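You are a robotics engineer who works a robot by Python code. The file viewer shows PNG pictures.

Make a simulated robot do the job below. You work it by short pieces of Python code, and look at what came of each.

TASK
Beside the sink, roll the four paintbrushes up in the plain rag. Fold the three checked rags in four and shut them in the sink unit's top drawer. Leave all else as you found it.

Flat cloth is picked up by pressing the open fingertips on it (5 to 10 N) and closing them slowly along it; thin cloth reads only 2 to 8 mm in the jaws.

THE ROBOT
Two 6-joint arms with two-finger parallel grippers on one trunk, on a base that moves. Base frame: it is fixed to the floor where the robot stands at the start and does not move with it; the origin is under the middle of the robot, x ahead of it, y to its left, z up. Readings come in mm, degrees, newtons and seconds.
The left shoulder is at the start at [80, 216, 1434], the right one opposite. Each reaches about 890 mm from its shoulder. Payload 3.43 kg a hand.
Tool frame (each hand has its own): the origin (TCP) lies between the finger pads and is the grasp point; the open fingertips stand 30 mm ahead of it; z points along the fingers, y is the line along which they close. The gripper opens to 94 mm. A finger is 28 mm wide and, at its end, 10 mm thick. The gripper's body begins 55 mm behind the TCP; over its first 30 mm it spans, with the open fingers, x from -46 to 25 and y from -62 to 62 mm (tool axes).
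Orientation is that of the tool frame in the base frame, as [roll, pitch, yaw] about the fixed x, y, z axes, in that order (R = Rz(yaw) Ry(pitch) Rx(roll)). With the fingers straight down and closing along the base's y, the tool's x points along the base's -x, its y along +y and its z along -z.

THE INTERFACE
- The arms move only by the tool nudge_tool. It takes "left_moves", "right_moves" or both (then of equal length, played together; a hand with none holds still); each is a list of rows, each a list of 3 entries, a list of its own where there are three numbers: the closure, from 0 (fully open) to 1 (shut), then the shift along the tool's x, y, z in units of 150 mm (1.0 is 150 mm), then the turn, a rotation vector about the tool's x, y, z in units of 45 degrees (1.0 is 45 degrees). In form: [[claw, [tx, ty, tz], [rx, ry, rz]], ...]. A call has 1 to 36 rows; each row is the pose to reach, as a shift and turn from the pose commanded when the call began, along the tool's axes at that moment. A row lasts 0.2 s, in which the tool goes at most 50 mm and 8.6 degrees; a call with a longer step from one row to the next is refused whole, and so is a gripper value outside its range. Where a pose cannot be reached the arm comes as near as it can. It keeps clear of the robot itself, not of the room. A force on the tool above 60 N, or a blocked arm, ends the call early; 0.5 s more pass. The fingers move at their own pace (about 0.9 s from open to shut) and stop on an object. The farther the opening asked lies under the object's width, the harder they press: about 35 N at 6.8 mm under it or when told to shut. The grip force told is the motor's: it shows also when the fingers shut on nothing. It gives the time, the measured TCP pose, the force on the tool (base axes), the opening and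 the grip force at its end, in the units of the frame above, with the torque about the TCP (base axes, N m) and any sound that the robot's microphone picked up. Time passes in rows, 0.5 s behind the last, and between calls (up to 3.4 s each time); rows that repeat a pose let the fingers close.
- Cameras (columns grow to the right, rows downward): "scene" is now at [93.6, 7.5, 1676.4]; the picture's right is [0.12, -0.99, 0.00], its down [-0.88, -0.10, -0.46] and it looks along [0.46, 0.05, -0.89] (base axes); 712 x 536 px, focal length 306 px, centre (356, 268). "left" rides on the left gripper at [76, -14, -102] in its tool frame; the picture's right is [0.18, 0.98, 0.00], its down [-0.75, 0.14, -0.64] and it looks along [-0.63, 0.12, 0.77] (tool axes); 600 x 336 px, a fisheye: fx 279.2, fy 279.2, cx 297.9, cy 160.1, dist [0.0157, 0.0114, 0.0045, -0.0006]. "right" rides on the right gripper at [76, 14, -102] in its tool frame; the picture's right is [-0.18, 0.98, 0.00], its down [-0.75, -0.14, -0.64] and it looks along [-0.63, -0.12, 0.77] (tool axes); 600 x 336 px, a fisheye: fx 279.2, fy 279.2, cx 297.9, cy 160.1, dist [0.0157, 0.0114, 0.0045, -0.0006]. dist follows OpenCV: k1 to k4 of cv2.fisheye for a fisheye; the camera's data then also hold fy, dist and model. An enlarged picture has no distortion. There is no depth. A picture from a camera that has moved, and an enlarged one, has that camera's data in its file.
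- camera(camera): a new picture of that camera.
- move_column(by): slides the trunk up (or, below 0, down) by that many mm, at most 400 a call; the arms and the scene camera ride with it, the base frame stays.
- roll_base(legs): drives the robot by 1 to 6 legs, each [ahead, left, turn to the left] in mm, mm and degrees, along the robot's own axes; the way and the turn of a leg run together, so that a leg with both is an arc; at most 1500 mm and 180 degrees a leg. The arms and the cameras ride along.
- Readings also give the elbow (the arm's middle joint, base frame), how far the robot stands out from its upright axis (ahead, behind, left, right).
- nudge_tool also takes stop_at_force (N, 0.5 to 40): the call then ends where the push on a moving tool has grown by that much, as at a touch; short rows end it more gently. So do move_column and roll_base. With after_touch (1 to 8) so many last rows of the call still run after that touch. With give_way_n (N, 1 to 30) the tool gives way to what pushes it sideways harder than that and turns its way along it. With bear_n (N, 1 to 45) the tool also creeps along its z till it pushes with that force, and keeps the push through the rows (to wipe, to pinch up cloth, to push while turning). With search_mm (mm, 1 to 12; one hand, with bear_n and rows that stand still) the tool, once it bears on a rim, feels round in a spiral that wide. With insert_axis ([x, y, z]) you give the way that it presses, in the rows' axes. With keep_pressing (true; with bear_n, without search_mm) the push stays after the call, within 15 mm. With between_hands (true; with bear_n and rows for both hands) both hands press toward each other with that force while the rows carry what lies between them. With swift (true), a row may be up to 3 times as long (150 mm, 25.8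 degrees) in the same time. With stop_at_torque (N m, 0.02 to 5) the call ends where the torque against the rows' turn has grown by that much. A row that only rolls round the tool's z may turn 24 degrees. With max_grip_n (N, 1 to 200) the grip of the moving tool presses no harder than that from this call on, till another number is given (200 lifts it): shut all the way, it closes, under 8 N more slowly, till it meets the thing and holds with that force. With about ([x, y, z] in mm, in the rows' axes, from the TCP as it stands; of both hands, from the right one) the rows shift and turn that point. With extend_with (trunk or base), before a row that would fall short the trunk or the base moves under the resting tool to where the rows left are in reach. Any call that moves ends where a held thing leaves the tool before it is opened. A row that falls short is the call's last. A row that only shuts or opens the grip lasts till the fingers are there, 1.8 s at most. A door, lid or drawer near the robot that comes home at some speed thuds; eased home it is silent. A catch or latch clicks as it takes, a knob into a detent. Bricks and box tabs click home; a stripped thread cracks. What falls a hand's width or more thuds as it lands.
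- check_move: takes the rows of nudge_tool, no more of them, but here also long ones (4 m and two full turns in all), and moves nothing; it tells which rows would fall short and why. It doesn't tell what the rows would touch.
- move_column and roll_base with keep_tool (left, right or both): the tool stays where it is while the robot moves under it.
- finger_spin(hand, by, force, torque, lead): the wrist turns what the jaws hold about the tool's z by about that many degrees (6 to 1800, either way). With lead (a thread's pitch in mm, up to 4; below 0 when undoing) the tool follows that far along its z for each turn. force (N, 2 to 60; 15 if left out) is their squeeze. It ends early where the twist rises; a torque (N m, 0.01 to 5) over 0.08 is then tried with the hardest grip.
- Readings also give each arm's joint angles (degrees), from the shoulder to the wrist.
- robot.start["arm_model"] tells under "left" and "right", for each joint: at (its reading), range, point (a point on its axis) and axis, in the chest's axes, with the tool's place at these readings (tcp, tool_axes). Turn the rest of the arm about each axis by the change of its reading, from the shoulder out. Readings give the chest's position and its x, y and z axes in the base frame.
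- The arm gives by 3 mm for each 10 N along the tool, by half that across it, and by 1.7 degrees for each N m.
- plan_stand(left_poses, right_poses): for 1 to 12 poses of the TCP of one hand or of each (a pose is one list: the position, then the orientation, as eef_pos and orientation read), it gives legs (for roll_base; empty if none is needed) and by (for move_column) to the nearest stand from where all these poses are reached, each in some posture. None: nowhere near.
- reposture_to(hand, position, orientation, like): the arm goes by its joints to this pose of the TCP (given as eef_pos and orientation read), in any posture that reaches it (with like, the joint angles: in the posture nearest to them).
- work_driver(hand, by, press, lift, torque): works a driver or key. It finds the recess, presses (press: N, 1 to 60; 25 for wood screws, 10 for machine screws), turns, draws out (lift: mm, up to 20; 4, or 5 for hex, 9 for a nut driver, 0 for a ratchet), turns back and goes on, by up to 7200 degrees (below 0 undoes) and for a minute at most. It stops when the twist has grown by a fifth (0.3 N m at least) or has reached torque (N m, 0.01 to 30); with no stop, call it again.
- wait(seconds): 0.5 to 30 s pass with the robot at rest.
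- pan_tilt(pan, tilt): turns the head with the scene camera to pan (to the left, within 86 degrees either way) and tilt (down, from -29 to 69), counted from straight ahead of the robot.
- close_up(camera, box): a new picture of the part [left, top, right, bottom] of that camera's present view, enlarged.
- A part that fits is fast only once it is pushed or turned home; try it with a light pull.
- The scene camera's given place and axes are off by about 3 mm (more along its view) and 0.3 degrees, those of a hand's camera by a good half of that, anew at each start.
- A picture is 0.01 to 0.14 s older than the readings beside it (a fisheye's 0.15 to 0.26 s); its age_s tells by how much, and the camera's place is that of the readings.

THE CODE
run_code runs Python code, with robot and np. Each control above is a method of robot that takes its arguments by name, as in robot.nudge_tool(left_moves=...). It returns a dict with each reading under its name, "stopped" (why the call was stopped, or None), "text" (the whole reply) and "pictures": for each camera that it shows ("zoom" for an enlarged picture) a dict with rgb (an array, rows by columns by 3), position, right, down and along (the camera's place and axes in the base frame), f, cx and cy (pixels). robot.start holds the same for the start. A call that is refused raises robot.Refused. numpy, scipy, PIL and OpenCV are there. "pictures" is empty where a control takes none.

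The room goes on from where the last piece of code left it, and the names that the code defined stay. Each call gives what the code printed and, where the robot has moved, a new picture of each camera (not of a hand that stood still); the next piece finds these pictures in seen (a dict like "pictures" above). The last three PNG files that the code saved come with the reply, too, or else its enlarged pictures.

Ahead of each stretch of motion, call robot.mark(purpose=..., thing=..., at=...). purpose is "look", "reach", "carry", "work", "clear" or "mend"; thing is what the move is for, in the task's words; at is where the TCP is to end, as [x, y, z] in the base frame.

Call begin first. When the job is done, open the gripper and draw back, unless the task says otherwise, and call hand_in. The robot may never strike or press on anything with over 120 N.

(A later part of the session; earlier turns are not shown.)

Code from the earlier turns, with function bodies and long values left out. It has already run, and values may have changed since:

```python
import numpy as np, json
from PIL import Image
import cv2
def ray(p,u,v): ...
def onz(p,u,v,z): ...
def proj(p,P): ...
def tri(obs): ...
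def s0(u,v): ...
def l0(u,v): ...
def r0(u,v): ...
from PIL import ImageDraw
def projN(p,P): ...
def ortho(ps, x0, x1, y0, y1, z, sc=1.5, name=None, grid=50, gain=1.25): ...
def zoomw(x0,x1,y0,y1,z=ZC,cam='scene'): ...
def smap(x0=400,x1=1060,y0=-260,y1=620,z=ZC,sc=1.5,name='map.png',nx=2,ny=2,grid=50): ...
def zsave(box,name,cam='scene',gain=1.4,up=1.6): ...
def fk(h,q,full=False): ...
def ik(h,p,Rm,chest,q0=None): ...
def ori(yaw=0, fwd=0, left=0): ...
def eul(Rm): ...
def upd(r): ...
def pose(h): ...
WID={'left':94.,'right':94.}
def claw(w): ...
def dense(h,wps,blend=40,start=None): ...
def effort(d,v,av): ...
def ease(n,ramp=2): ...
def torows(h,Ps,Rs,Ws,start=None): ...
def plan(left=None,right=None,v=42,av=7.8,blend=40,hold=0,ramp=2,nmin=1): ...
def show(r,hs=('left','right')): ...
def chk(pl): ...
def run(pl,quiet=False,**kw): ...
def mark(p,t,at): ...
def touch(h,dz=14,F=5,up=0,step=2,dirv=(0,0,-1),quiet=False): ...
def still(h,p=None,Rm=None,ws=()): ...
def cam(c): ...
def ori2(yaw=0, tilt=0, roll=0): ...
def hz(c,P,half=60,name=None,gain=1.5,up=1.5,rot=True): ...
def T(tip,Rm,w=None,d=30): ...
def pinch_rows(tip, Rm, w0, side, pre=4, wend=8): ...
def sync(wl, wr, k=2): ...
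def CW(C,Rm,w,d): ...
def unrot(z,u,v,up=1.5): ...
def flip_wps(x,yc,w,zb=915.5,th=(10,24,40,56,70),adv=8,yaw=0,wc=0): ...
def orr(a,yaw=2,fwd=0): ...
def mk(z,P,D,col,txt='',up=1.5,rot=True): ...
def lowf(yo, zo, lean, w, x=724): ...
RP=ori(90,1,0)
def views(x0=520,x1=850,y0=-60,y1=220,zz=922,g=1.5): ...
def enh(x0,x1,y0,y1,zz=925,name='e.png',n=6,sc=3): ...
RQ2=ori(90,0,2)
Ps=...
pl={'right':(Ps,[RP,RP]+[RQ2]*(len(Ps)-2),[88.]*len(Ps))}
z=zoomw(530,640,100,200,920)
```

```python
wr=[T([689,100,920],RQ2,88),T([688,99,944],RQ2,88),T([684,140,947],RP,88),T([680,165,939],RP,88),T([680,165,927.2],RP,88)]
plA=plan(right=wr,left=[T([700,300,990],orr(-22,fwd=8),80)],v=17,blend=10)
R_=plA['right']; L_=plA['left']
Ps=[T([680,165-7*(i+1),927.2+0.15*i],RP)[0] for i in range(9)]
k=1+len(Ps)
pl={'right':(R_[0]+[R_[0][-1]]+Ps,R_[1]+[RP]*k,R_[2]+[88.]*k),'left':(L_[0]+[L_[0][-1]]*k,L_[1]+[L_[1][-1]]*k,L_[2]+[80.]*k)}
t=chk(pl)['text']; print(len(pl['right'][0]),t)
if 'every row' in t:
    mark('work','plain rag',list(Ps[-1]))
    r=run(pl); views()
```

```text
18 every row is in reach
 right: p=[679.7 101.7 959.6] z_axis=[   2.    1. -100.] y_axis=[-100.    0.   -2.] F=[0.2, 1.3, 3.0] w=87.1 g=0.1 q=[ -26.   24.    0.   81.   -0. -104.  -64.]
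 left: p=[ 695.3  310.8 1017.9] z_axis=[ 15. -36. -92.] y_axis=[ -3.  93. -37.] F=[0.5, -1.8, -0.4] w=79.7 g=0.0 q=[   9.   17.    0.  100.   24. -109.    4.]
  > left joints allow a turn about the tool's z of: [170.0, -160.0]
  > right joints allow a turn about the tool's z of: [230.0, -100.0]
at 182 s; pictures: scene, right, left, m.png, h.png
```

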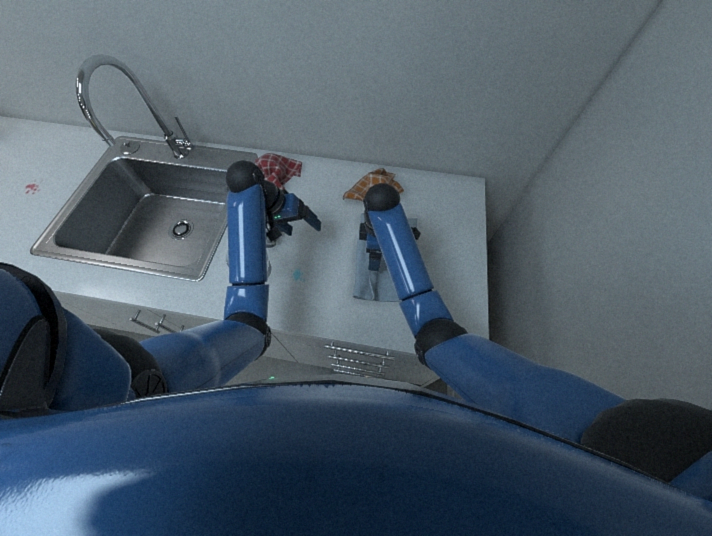

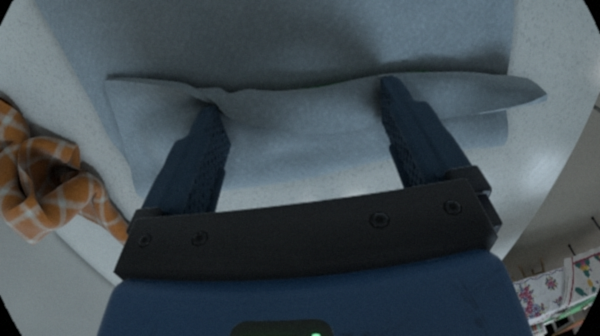

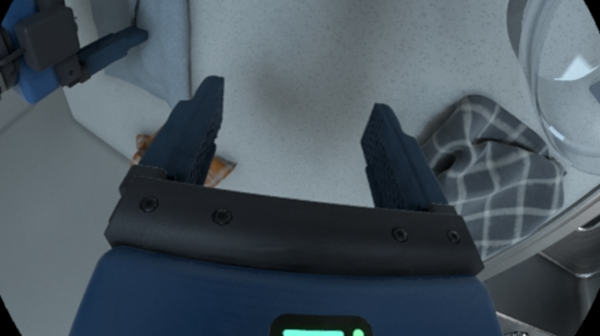

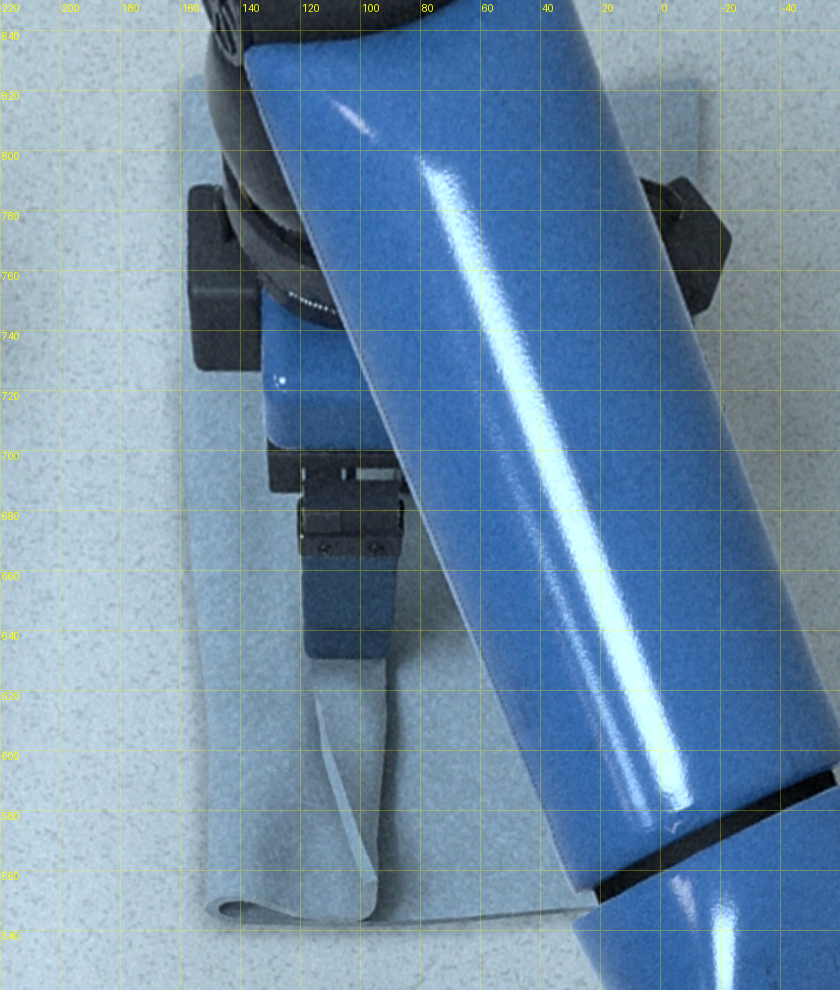

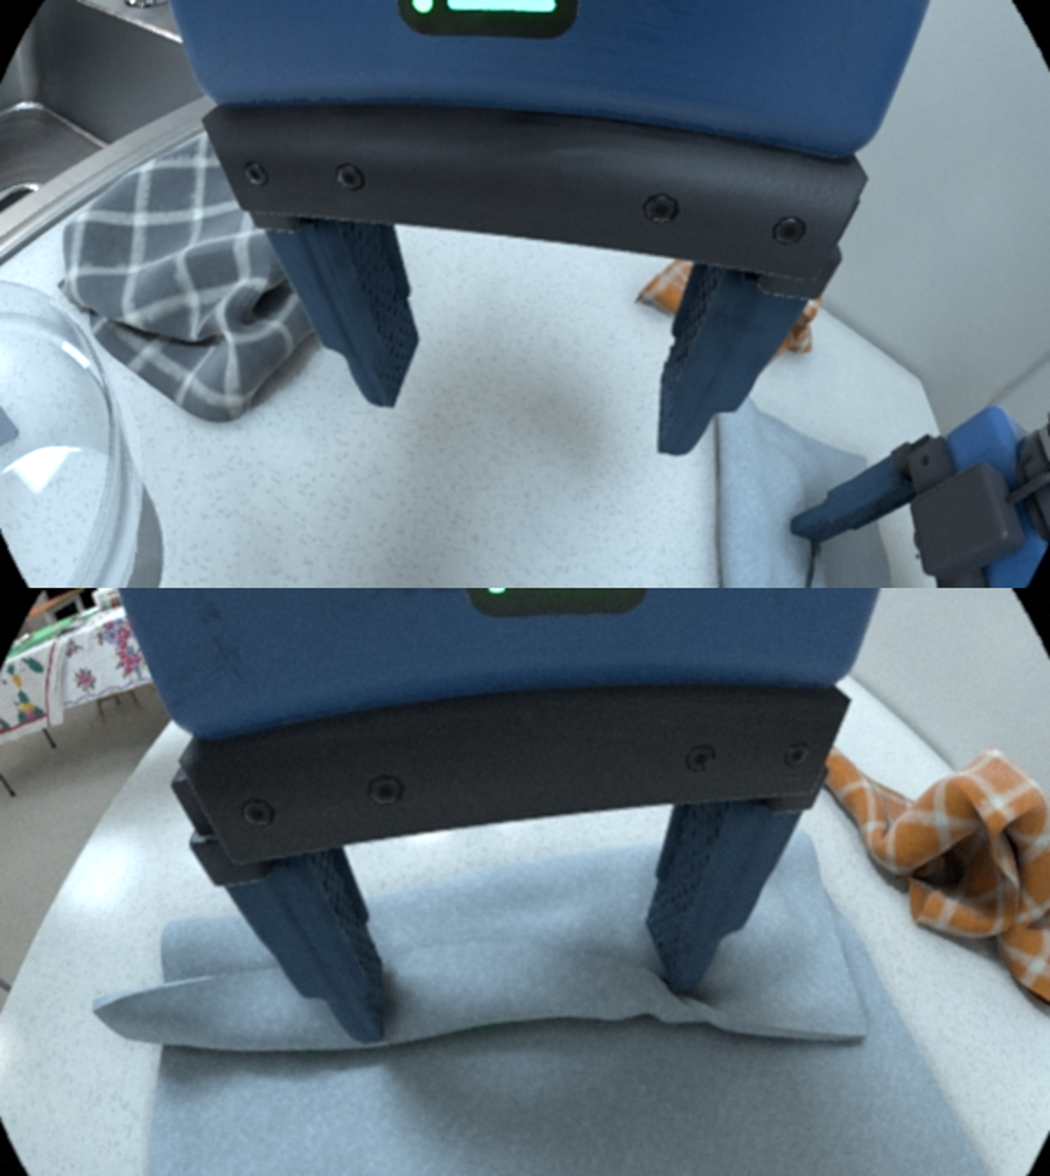

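```python
wr=[(680,100,931.5),(680,95,933.5),(680,87,934.5),(680,78,934.5),(680,68,934),(680,57,934),(680,45,935),(680,32,938),(680,20,942)]
Ps=[T(w,RP)[0] for w in wr]
pl={'right':(Ps,[RP]*len(Ps),[88.]*len(Ps))}
mark('mend','plain rag',list(Ps[-1]))
r=run(pl); views()
```

```text
right: p=[679.   19.3 970.1] z_axis=[   2.   -0. -100.] y_axis=[-100.   -0.   -2.] F=[-0.7, 1.5, -0.9] w=87.1 g=0.2 q=[ -17.   19.    0.   90.   -0. -109.  -73.]
  > right joints allow a turn about the tool's z of: [240.0, -100.0]
at 185 s; pictures: scene, right, m.png, h.png
```

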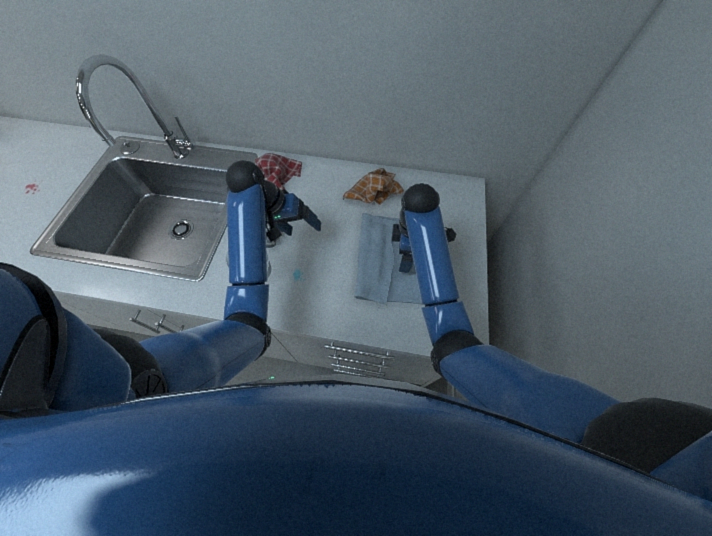

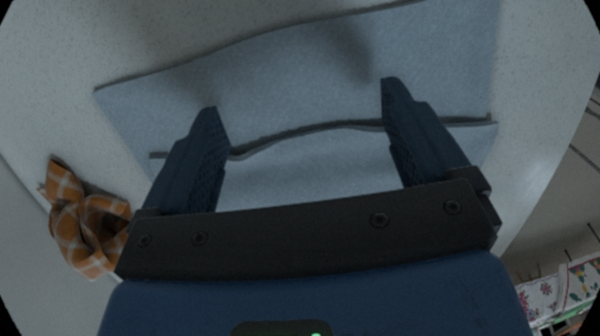

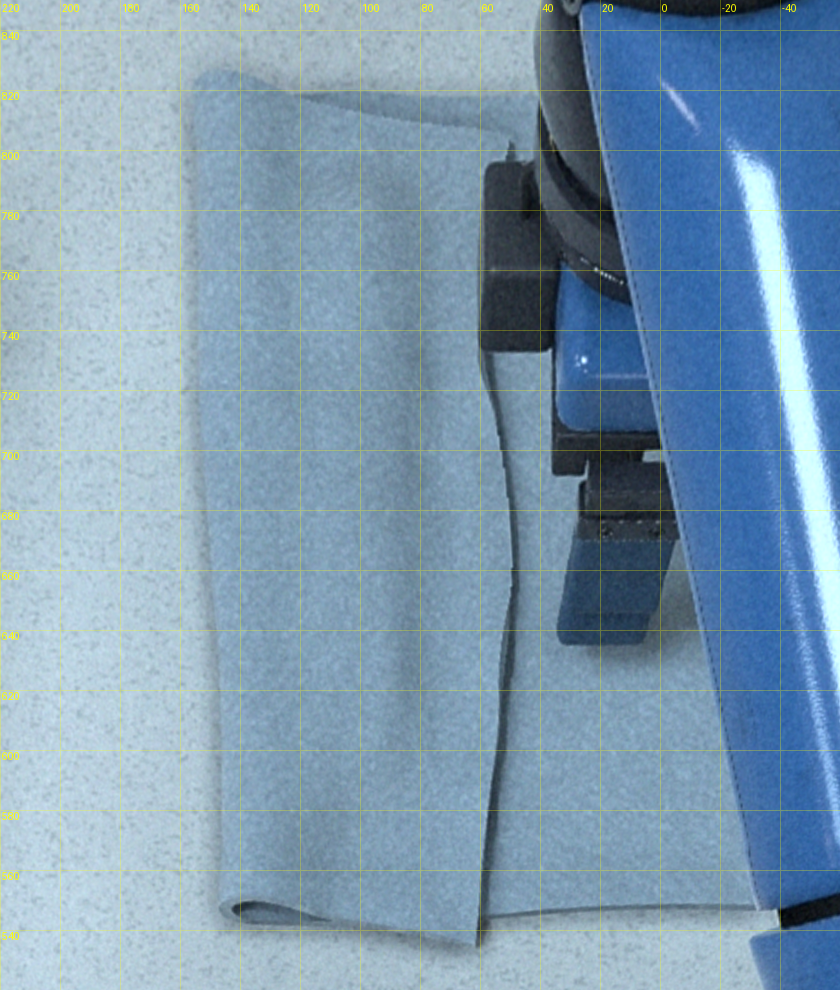

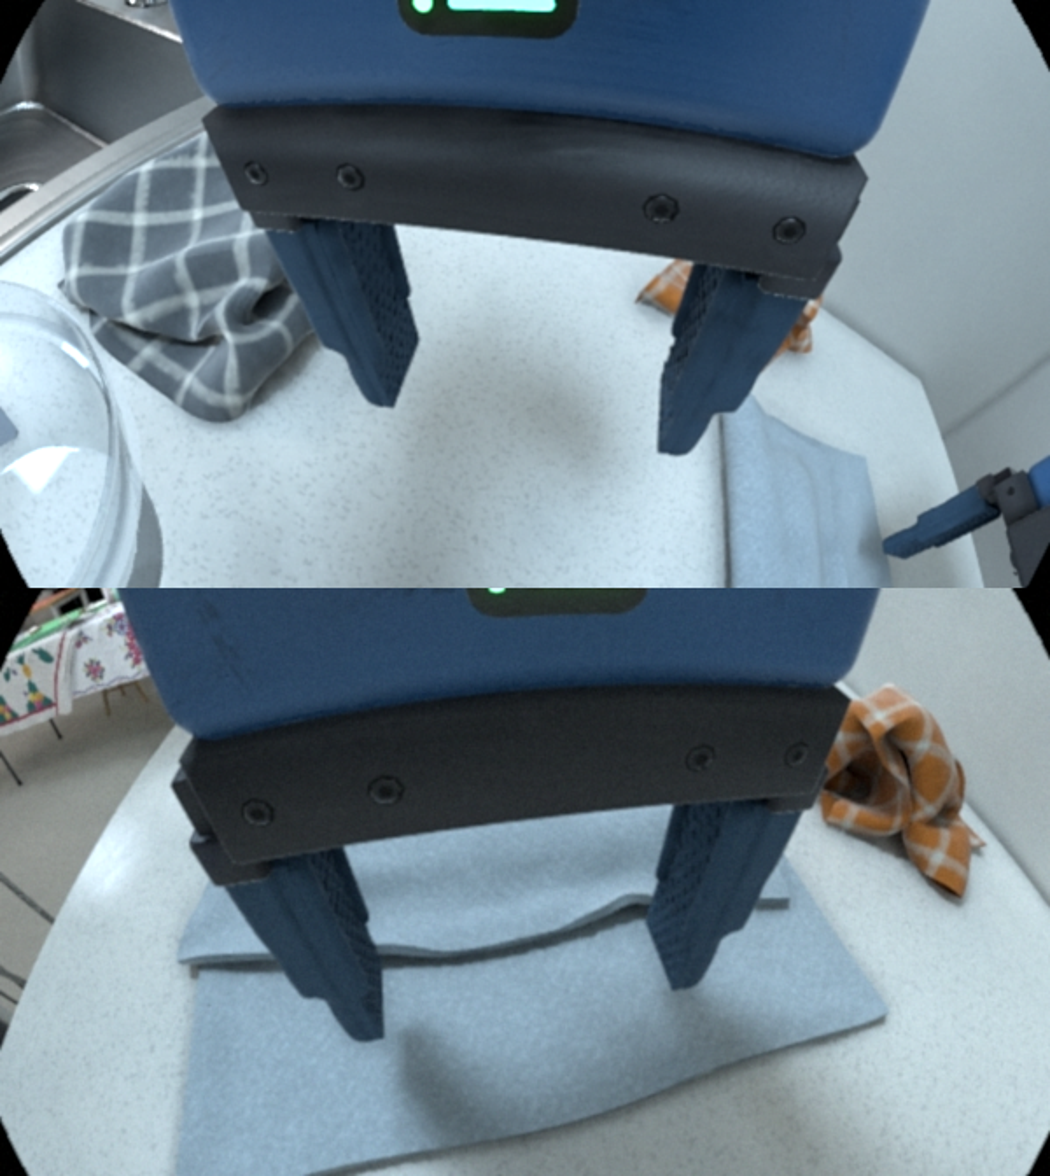

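```python
print(pose('left')[0],pose('right')[0],WID)
acc=0
for i in range(8):
    z=zoomw(530,830,40,170,925); acc=acc+ortho([z],530,830,40,170,925,3,None).astype(float)
g=acc.mean(-1)/8
for xa,xb in((560,590),(610,650),(660,700),(710,750),(760,790)):
    pr_=g[int((830-xb)*3):int((830-xa)*3)].mean(0)
    print(xa,xb,' '.join(f"{170-4*i}:{pr_[i*12:(i+1)*12].mean():.0f}" for i in range(3,30)))
gs=cv2.GaussianBlur(g,(0,0),sigmaX=3,sigmaY=9); lo,hi=np.percentile(gs[200:700,80:300],[1,99.5])
I=Image.fromarray(np.clip((gs-lo)/(hi-lo)*180+40,0,255).astype(np.uint8)).convert('RGB'); D=ImageDraw.Draw(I)
for y in range(40,171,10): D.text(((170-y)*3,4),str(y),fill=(255,0,0))
for x in range(540,831,20): D.text((2,(830-x)*3),str(x),fill=(255,0,0))
I.save('e.png')
```

```text
[ 695.4  310.7 1017.8] [679.   19.3 970.1] {'left': 80.0, 'right': 88.0}
560 590 158:140 154:134 150:117 146:120 142:119 138:115 134:112 130:108 126:104 122:104 118:103 114:103 110:103 106:107 102:109 98:111 94:111 90:111 86:111 82:112 78:112 74:114 70:115 66:116 62:110 58:61 54:95
610 650 158:139 154:129 150:115 146:119 142:117 138:114 134:112 130:110 126:111 122:112 118:114 114:113 110:113 106:113 102:113 98:113 94:109 90:102 86:97 82:99 78:105 74:109 70:113 66:114 62:115 58:115 54:72
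660 700 158:129 154:115 150:119 146:116 142:115 138:113 134:112 130:110 126:110 122:111 118:112 114:113 110:112 106:111 102:110 98:107 94:104 90:100 86:96 82:98 78:102 74:106 70:111 66:112 62:110 58:108 54:94
710 750 158:122 154:121 150:119 146:118 142:116 138:114 134:111 130:109 126:108 122:110 118:112 114:113 110:113 106:111 102:110 98:108 94:104 90:100 86:95 82:94 78:100 74:107 70:111 66:112 62:84 58:54 54:65
760 790 158:117 154:119 150:118 146:116 142:114 138:111 134:108 130:106 126:106 122:108 118:110 114:110 110:112 106:110 102:109 98:106 94:102 90:98 86:98 82:100 78:103 74:107 70:109 66:108 62:82 58:46 54:41
at 185 s; pictures: e.png
```

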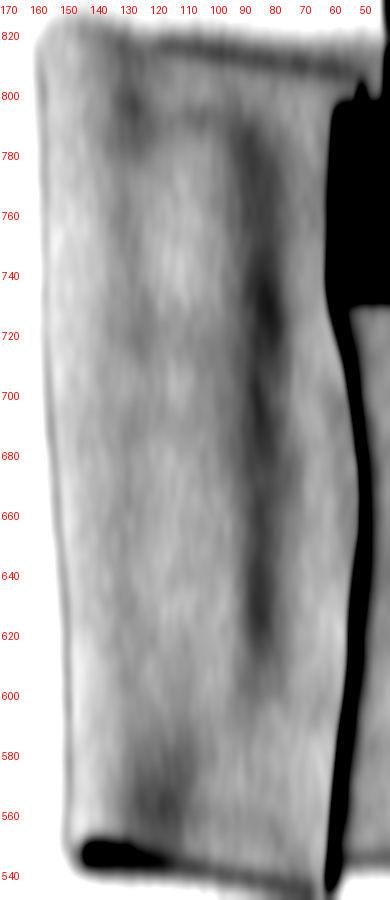

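```python
def ff(yf,zf,w,lean=-4,x=686,yaw=1,fwd=0):
    # pose from the inner tip corner of the front (tool -y) finger
    Rm=orr(lean,yaw,fwd); tip=np.array([x,yf,zf])+(w/2)*Rm[:,1]
    return T(tip,Rm,w)
RN=ori(90,0,16)
wr=[T([679,10,928],RN,88),T([679,9,917.3],RN,88)]
wl=[ff(120,975,90,-8,690,fwd=4),ff(70,950,93,-4),ff(67,938,93,-4)]
pl=plan(left=wl,right=wr,v=26,av=5,blend=25)
t=chk(pl)['text']; print(len(pl['left'][0]),t)
if 'every row' in t:
    mark('reach','plain rag',list(wl[-1][0]))
    r=run(pl); views()
```

```text
10 every row is in reach
 left: p=[685.1 116.  964.8] z_axis=[  -0.   -7. -100.] y_axis=[ -2. 100.  -7.] F=[-0.9, -1.0, -0.1] w=90.6 g=0.2 q=[ -22.   23.    0.   83.    4. -105.   24.]
 right: p=[679.6   1.3 947. ] z_axis=[ -0.  28. -96.] y_axis=[-100.    0.    0.] F=[-1.5, 1.2, 1.0] w=87.1 g=0.1 q=[  -8.   16.    0.   89.   16. -103.  -78.]
  > left joints allow a turn about the tool's z of: [190.0, -140.0]
  > right joints allow a turn about the tool's z of: [250.0, -90.0]
at 187 s; pictures: scene, right, left, m.png, h.png
```

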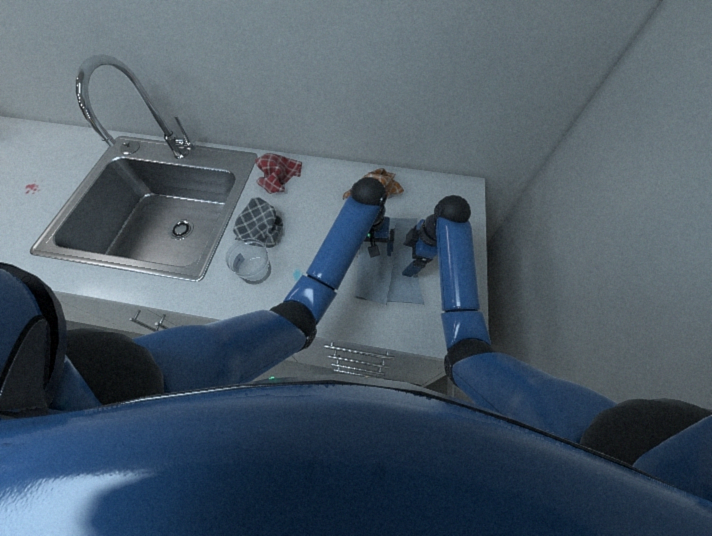

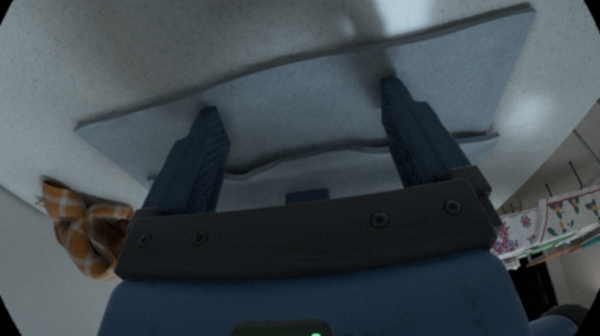

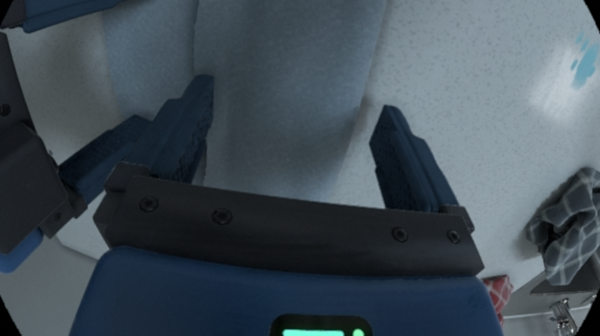

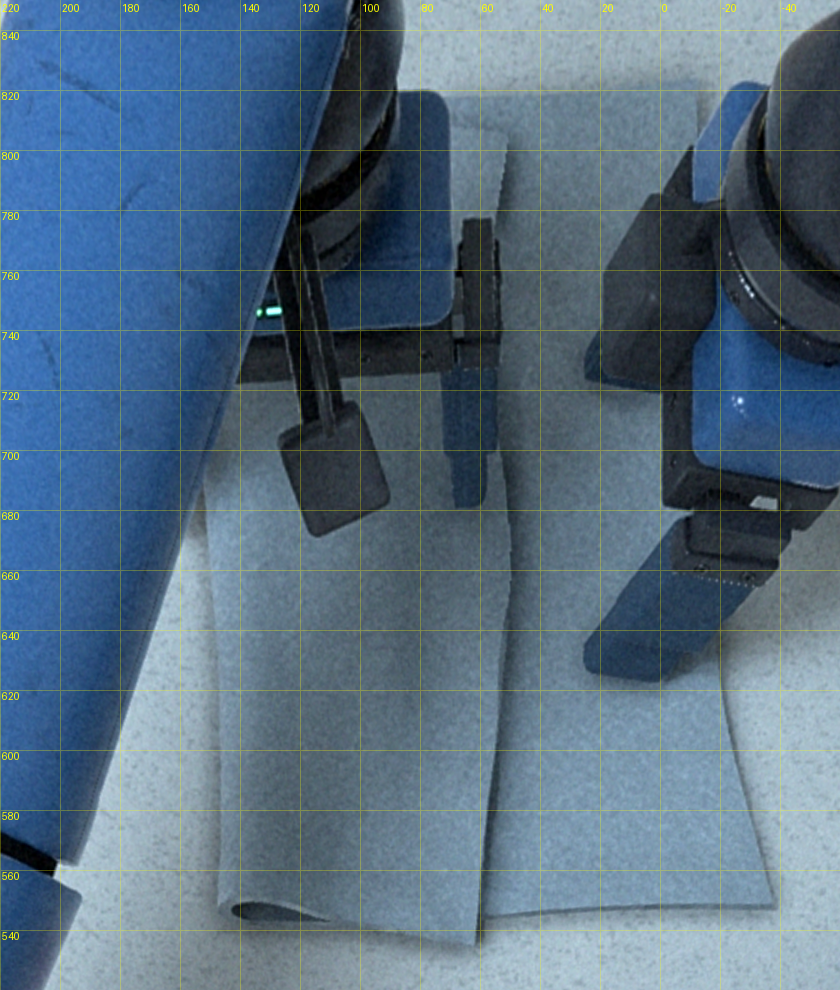

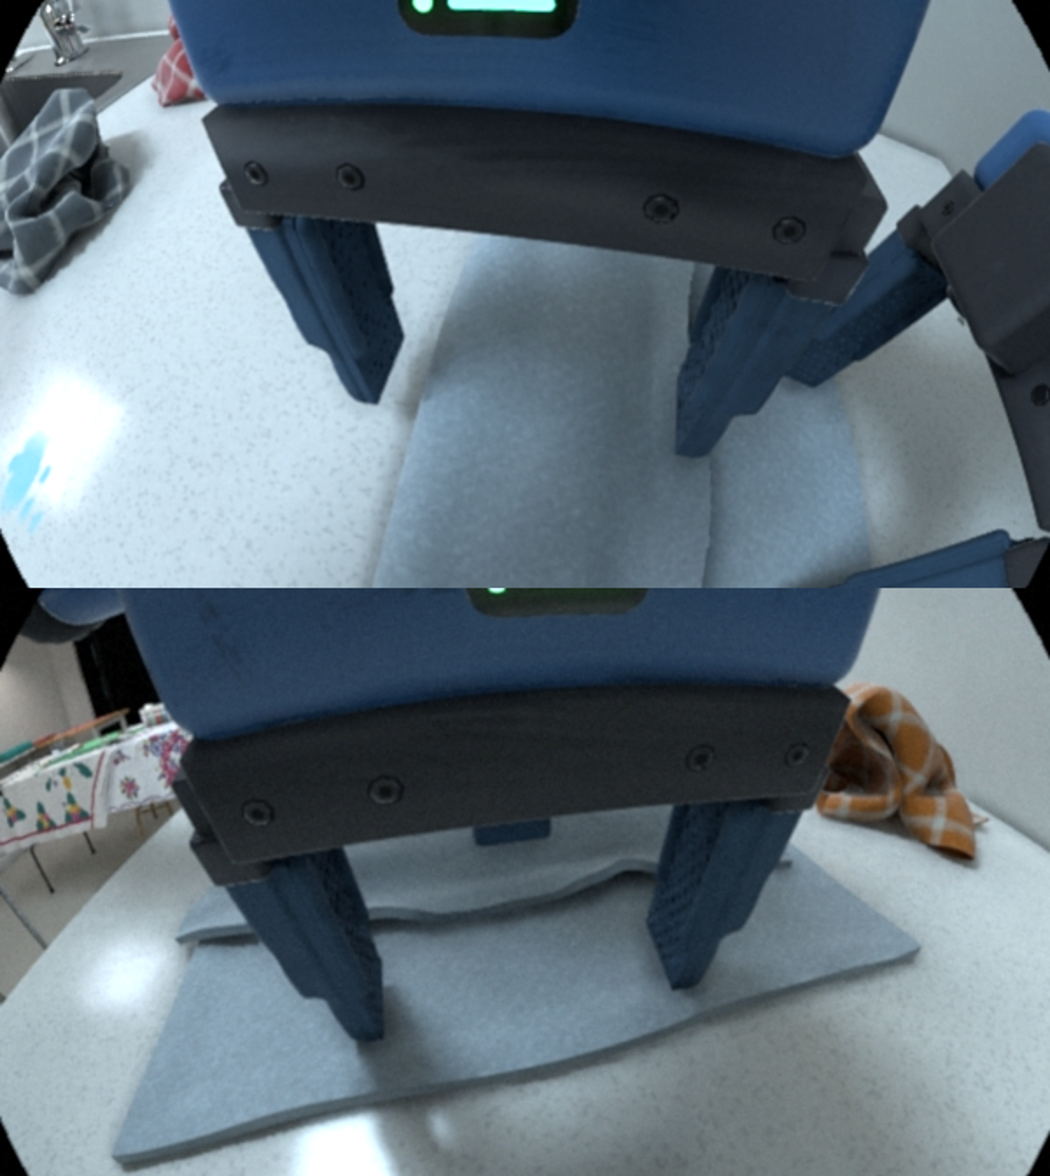

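```python
WID['left']=90.6
seq=[(69,930,90.6),(69.5,922,90.6),(70,918,90.6),(70,917.4,90.6)]
yf=70;w=90.6
for i in range(5): yf+=6; w-=3.2; seq.append((yf,917.4,w))
for i in range(4): yf+=5; w-=4; seq.append((yf,917.2,w))
while w>26: yf+=4; w-=4; seq.append((yf,917.0,w))
print([(round(a),round(a+c),round(c)) for a,b,c in seq])
W=[ff(*s) for s in seq]
Ps=[a[0] for a in W]+[W[-1][0]]*2; Rs=[a[1] for a in W]+[W[-1][1]]*2; Ws=[a[2] for a in W]+[22.,0.]
pr=T([679,9,916.5],RN)[0]
pl={'left':(Ps,Rs,Ws),'right':([pr]*len(Ps),[RN]*len(Ps),[88.]*len(Ps))}
t=chk(pl)['text']; print(len(Ps),t)
if 'every row' in t:
    mark('work','plain rag',list(Ps[-1]))
    r=run(pl,max_grip_n=17); views()
```

```text
[(69, 160, 91), (70, 160, 91), (70, 161, 91), (70, 161, 91), (76, 163, 87), (82, 166, 84), (88, 169, 81), (94, 172, 78), (100, 175, 75), (105, 176, 71), (110, 177, 67), (115, 178, 63), (120, 179, 59), (124, 179, 55), (128, 179, 51), (132, 179, 47), (136, 179, 43), (140, 179, 39), (144, 179, 35), (148, 179, 31), (152, 179, 27), (156, 179, 23)]
24 every row is in reach
 left: p=[685.6 166.2 947.5] z_axis=[   1.   -7. -100.] y_axis=[ -2. 100.  -7.] F=[-1.4, -5.2, 0.7] w=23.8 g=13.7 q=[ -16.   20.    0.   85.    4. -104.   18.]
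 right: p=[678.1   0.1 945.7] z_axis=[ -0.  28. -96.] y_axis=[-100.    0.    0.] F=[-1.9, 3.7, 2.6] w=87.1 g=0.1 q=[  -8.   16.    0.   89.   16. -102.  -78.]
  > left joints allow a turn about the tool's z of: [190.0, -150.0]
  > right joints allow a turn about the tool's z of: [250.0, -90.0]
at 193 s; pictures: scene, left, m.png, h.png
```

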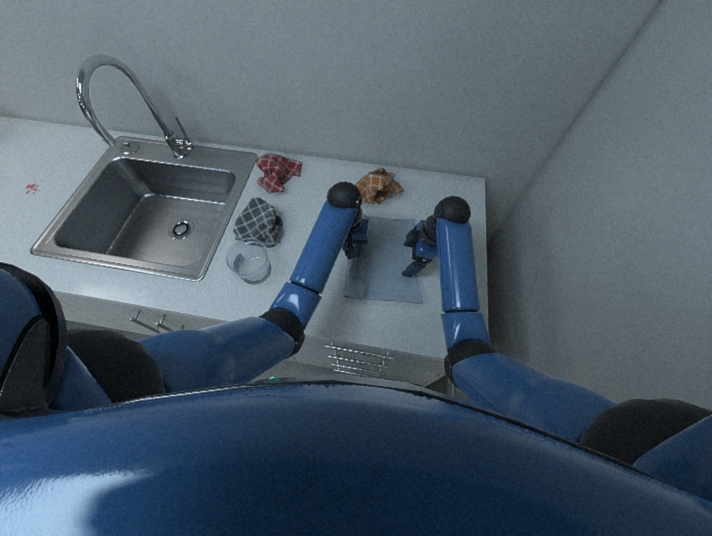

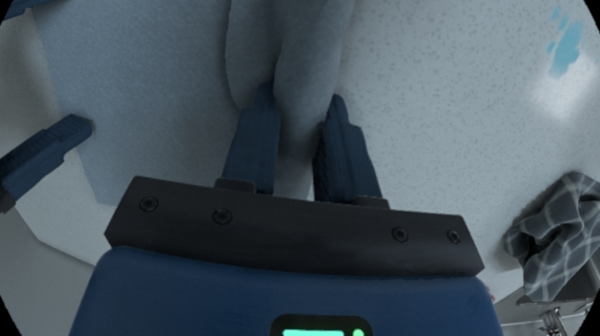

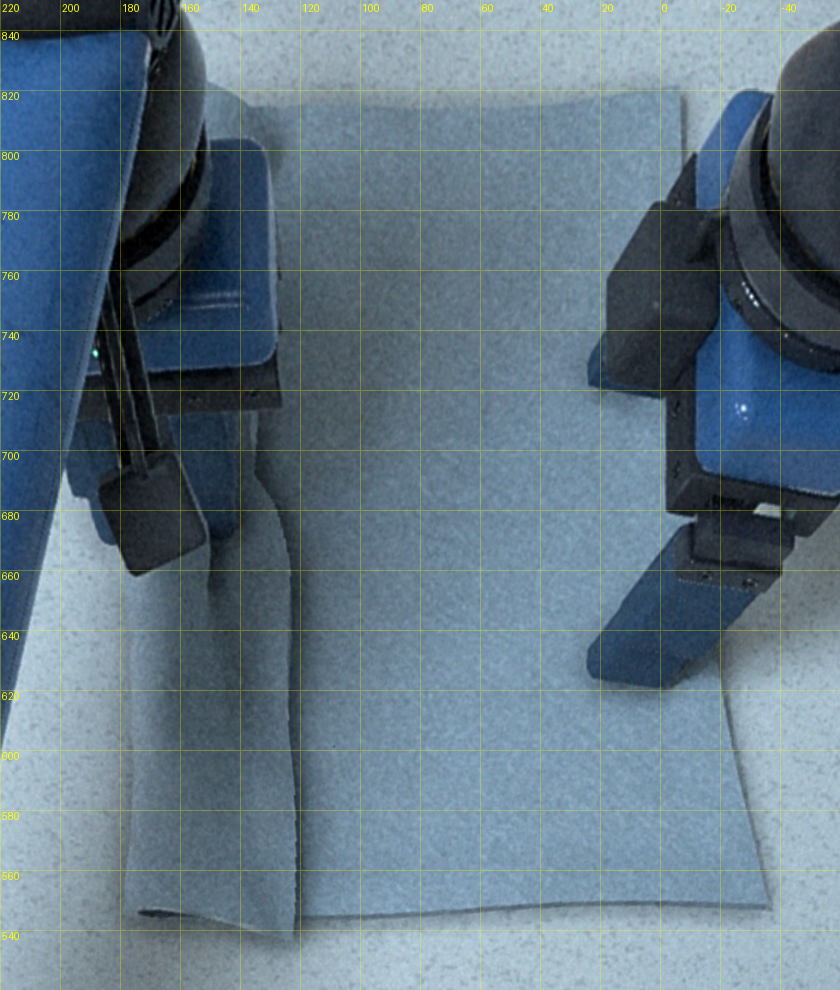

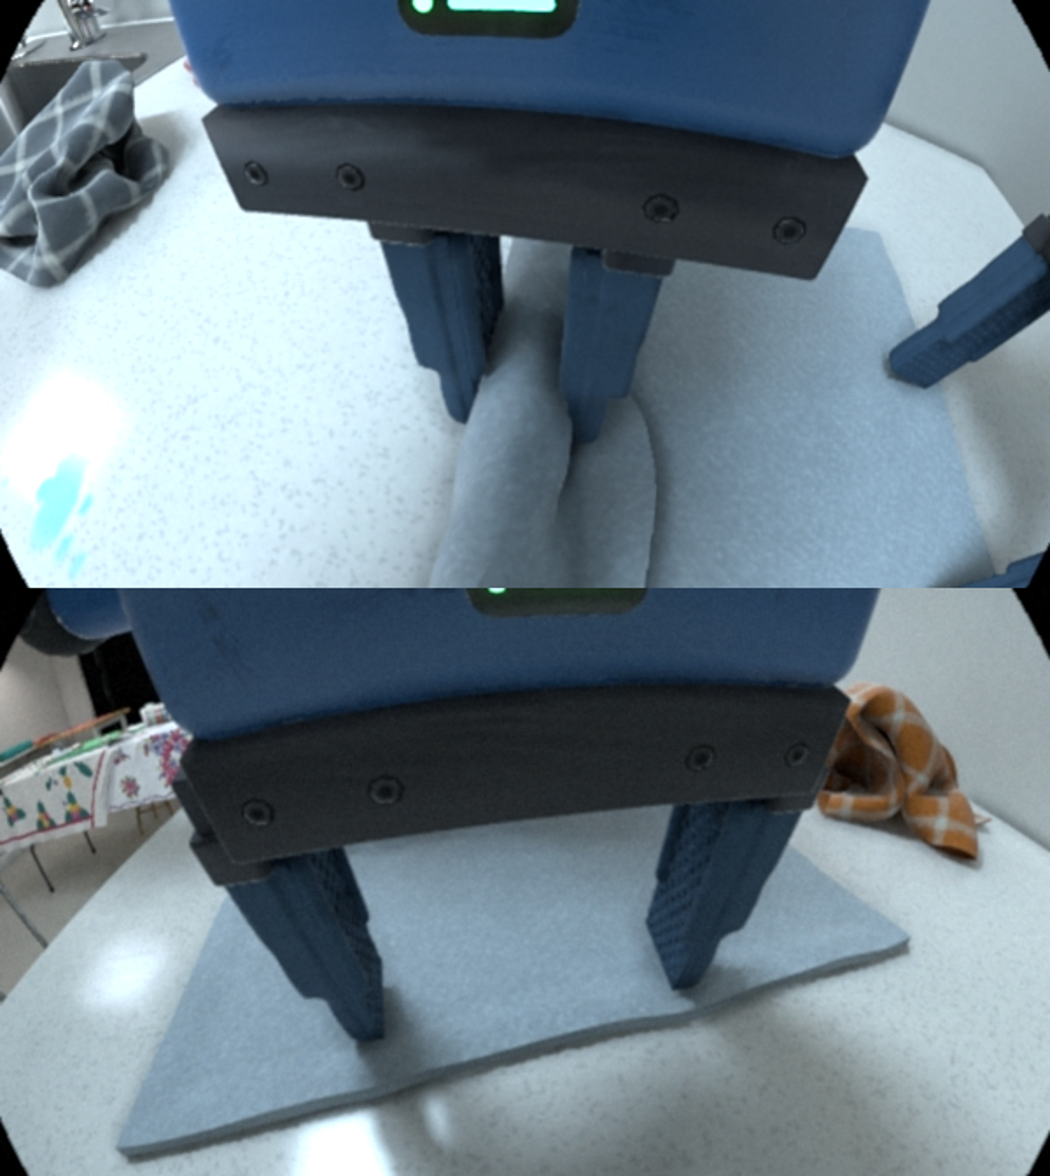

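```python
W=[ff(151,919,24,-3),ff(147,925,24,0),ff(141,934,24,4),ff(135,941,24,8),ff(130,945,24,12)]
pl={'left':([a[0] for a in W],[a[1] for a in W],[0.]*len(W))}
mark('work','plain rag',list(W[-1][0]))
r=run(pl); views()
```

```text
left: p=[686.5 138.6 975.7] z_axis=[ -1.  21. -98.] y_axis=[-2. 98. 21.] F=[0.7, -1.3, -0.9] w=22.7 g=14.6 q=[ -26.   26.    0.   80.  -11. -111.   23.]
  > left joints allow a turn about the tool's z of: [190.0, -150.0]
at 195 s; pictures: scene, left, m.png, h.png
```

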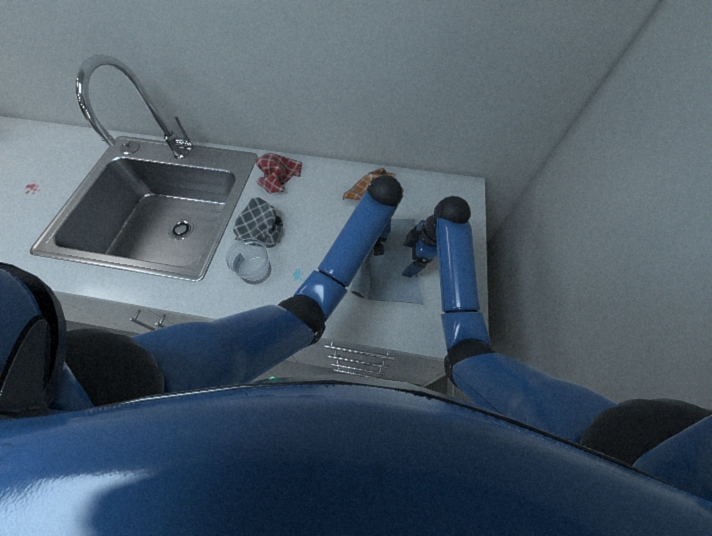

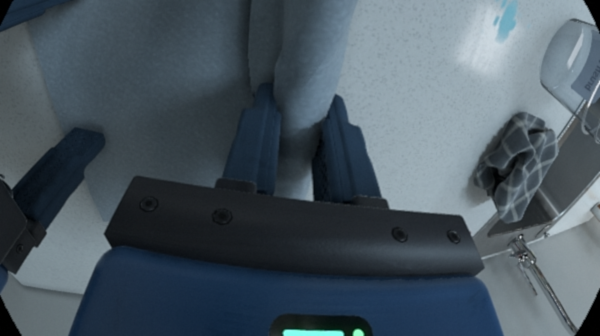

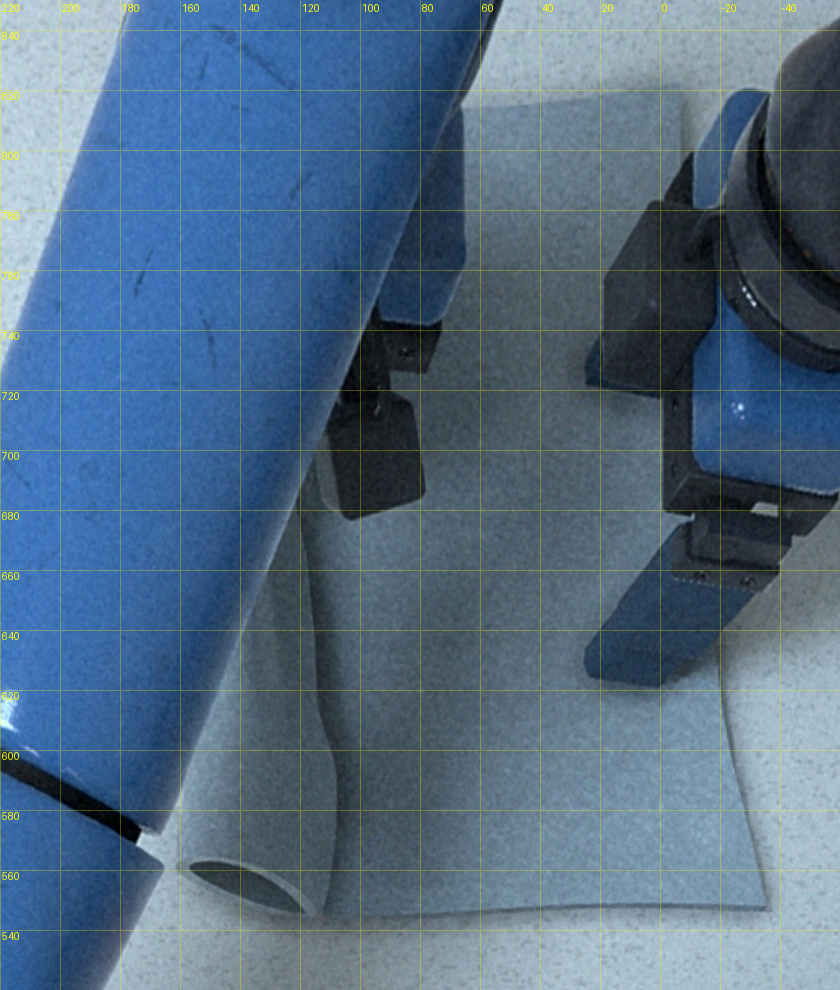

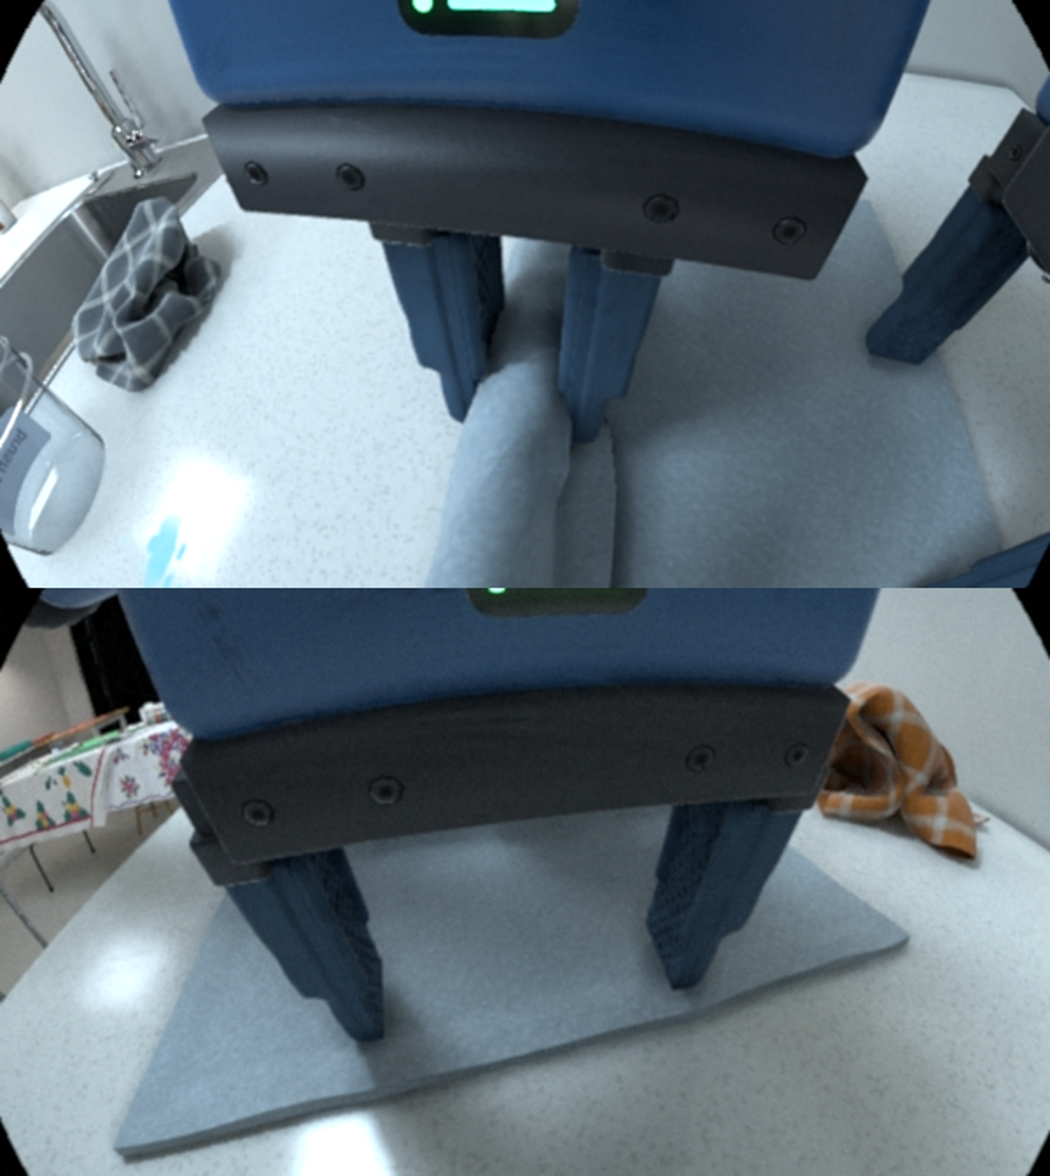

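```python
def pinp(a,zc=912.7,yc=-4.5,x=679):
    Rm=ori(90,0,a); return T([x,yc+14*np.cos(np.radians(a)),zc+14*np.sin(np.radians(a))],Rm,88)
wr=[pinp(a) for a in(22,29,36,42,45,45,45,45)]
wl=[ff(129,945.5,23,12),ff(127,946.5,23,13),ff(124,947,23,15),ff(120,947,23,19),ff(116,946,23,23),ff(112,944,23,27),ff(108,941,23,30),ff(105,938,23,32)]
pl={'left':([a[0] for a in wl],[a[1] for a in wl],[0.]*len(wl)),'right':([a[0] for a in wr],[a[1] for a in wr],[88.]*len(wr))}
t=chk(pl)['text']; print(t)
if 'every row' in t:
    mark('work','plain rag',list(wl[-1][0]))
    r=run(pl); views()
```

```text
every row is in reach
 left: p=[686.5  98.4 969.7] z_axis=[ -1.  53. -85.] y_axis=[-2. 85. 53.] F=[-0.6, -1.5, 0.5] w=22.3 g=16.6 q=[ -35.   36.    0.   57.  -27. -111.   30.]
 right: p=[678.9 -16.6 944.1] z_axis=[  0.  71. -71.] y_axis=[-100.    0.   -0.] F=[-2.4, 2.2, 2.3] w=87.1 g=0.1 q=[  6.  15.   0.  81.  45. -98. -90.]
  > left joints allow a turn about the tool's z of: [200.0, -140.0]
  > right joints allow a turn about the tool's z of: [150.0, -80.0]
at 199 s; pictures: scene, right, left, m.png, h.png
```

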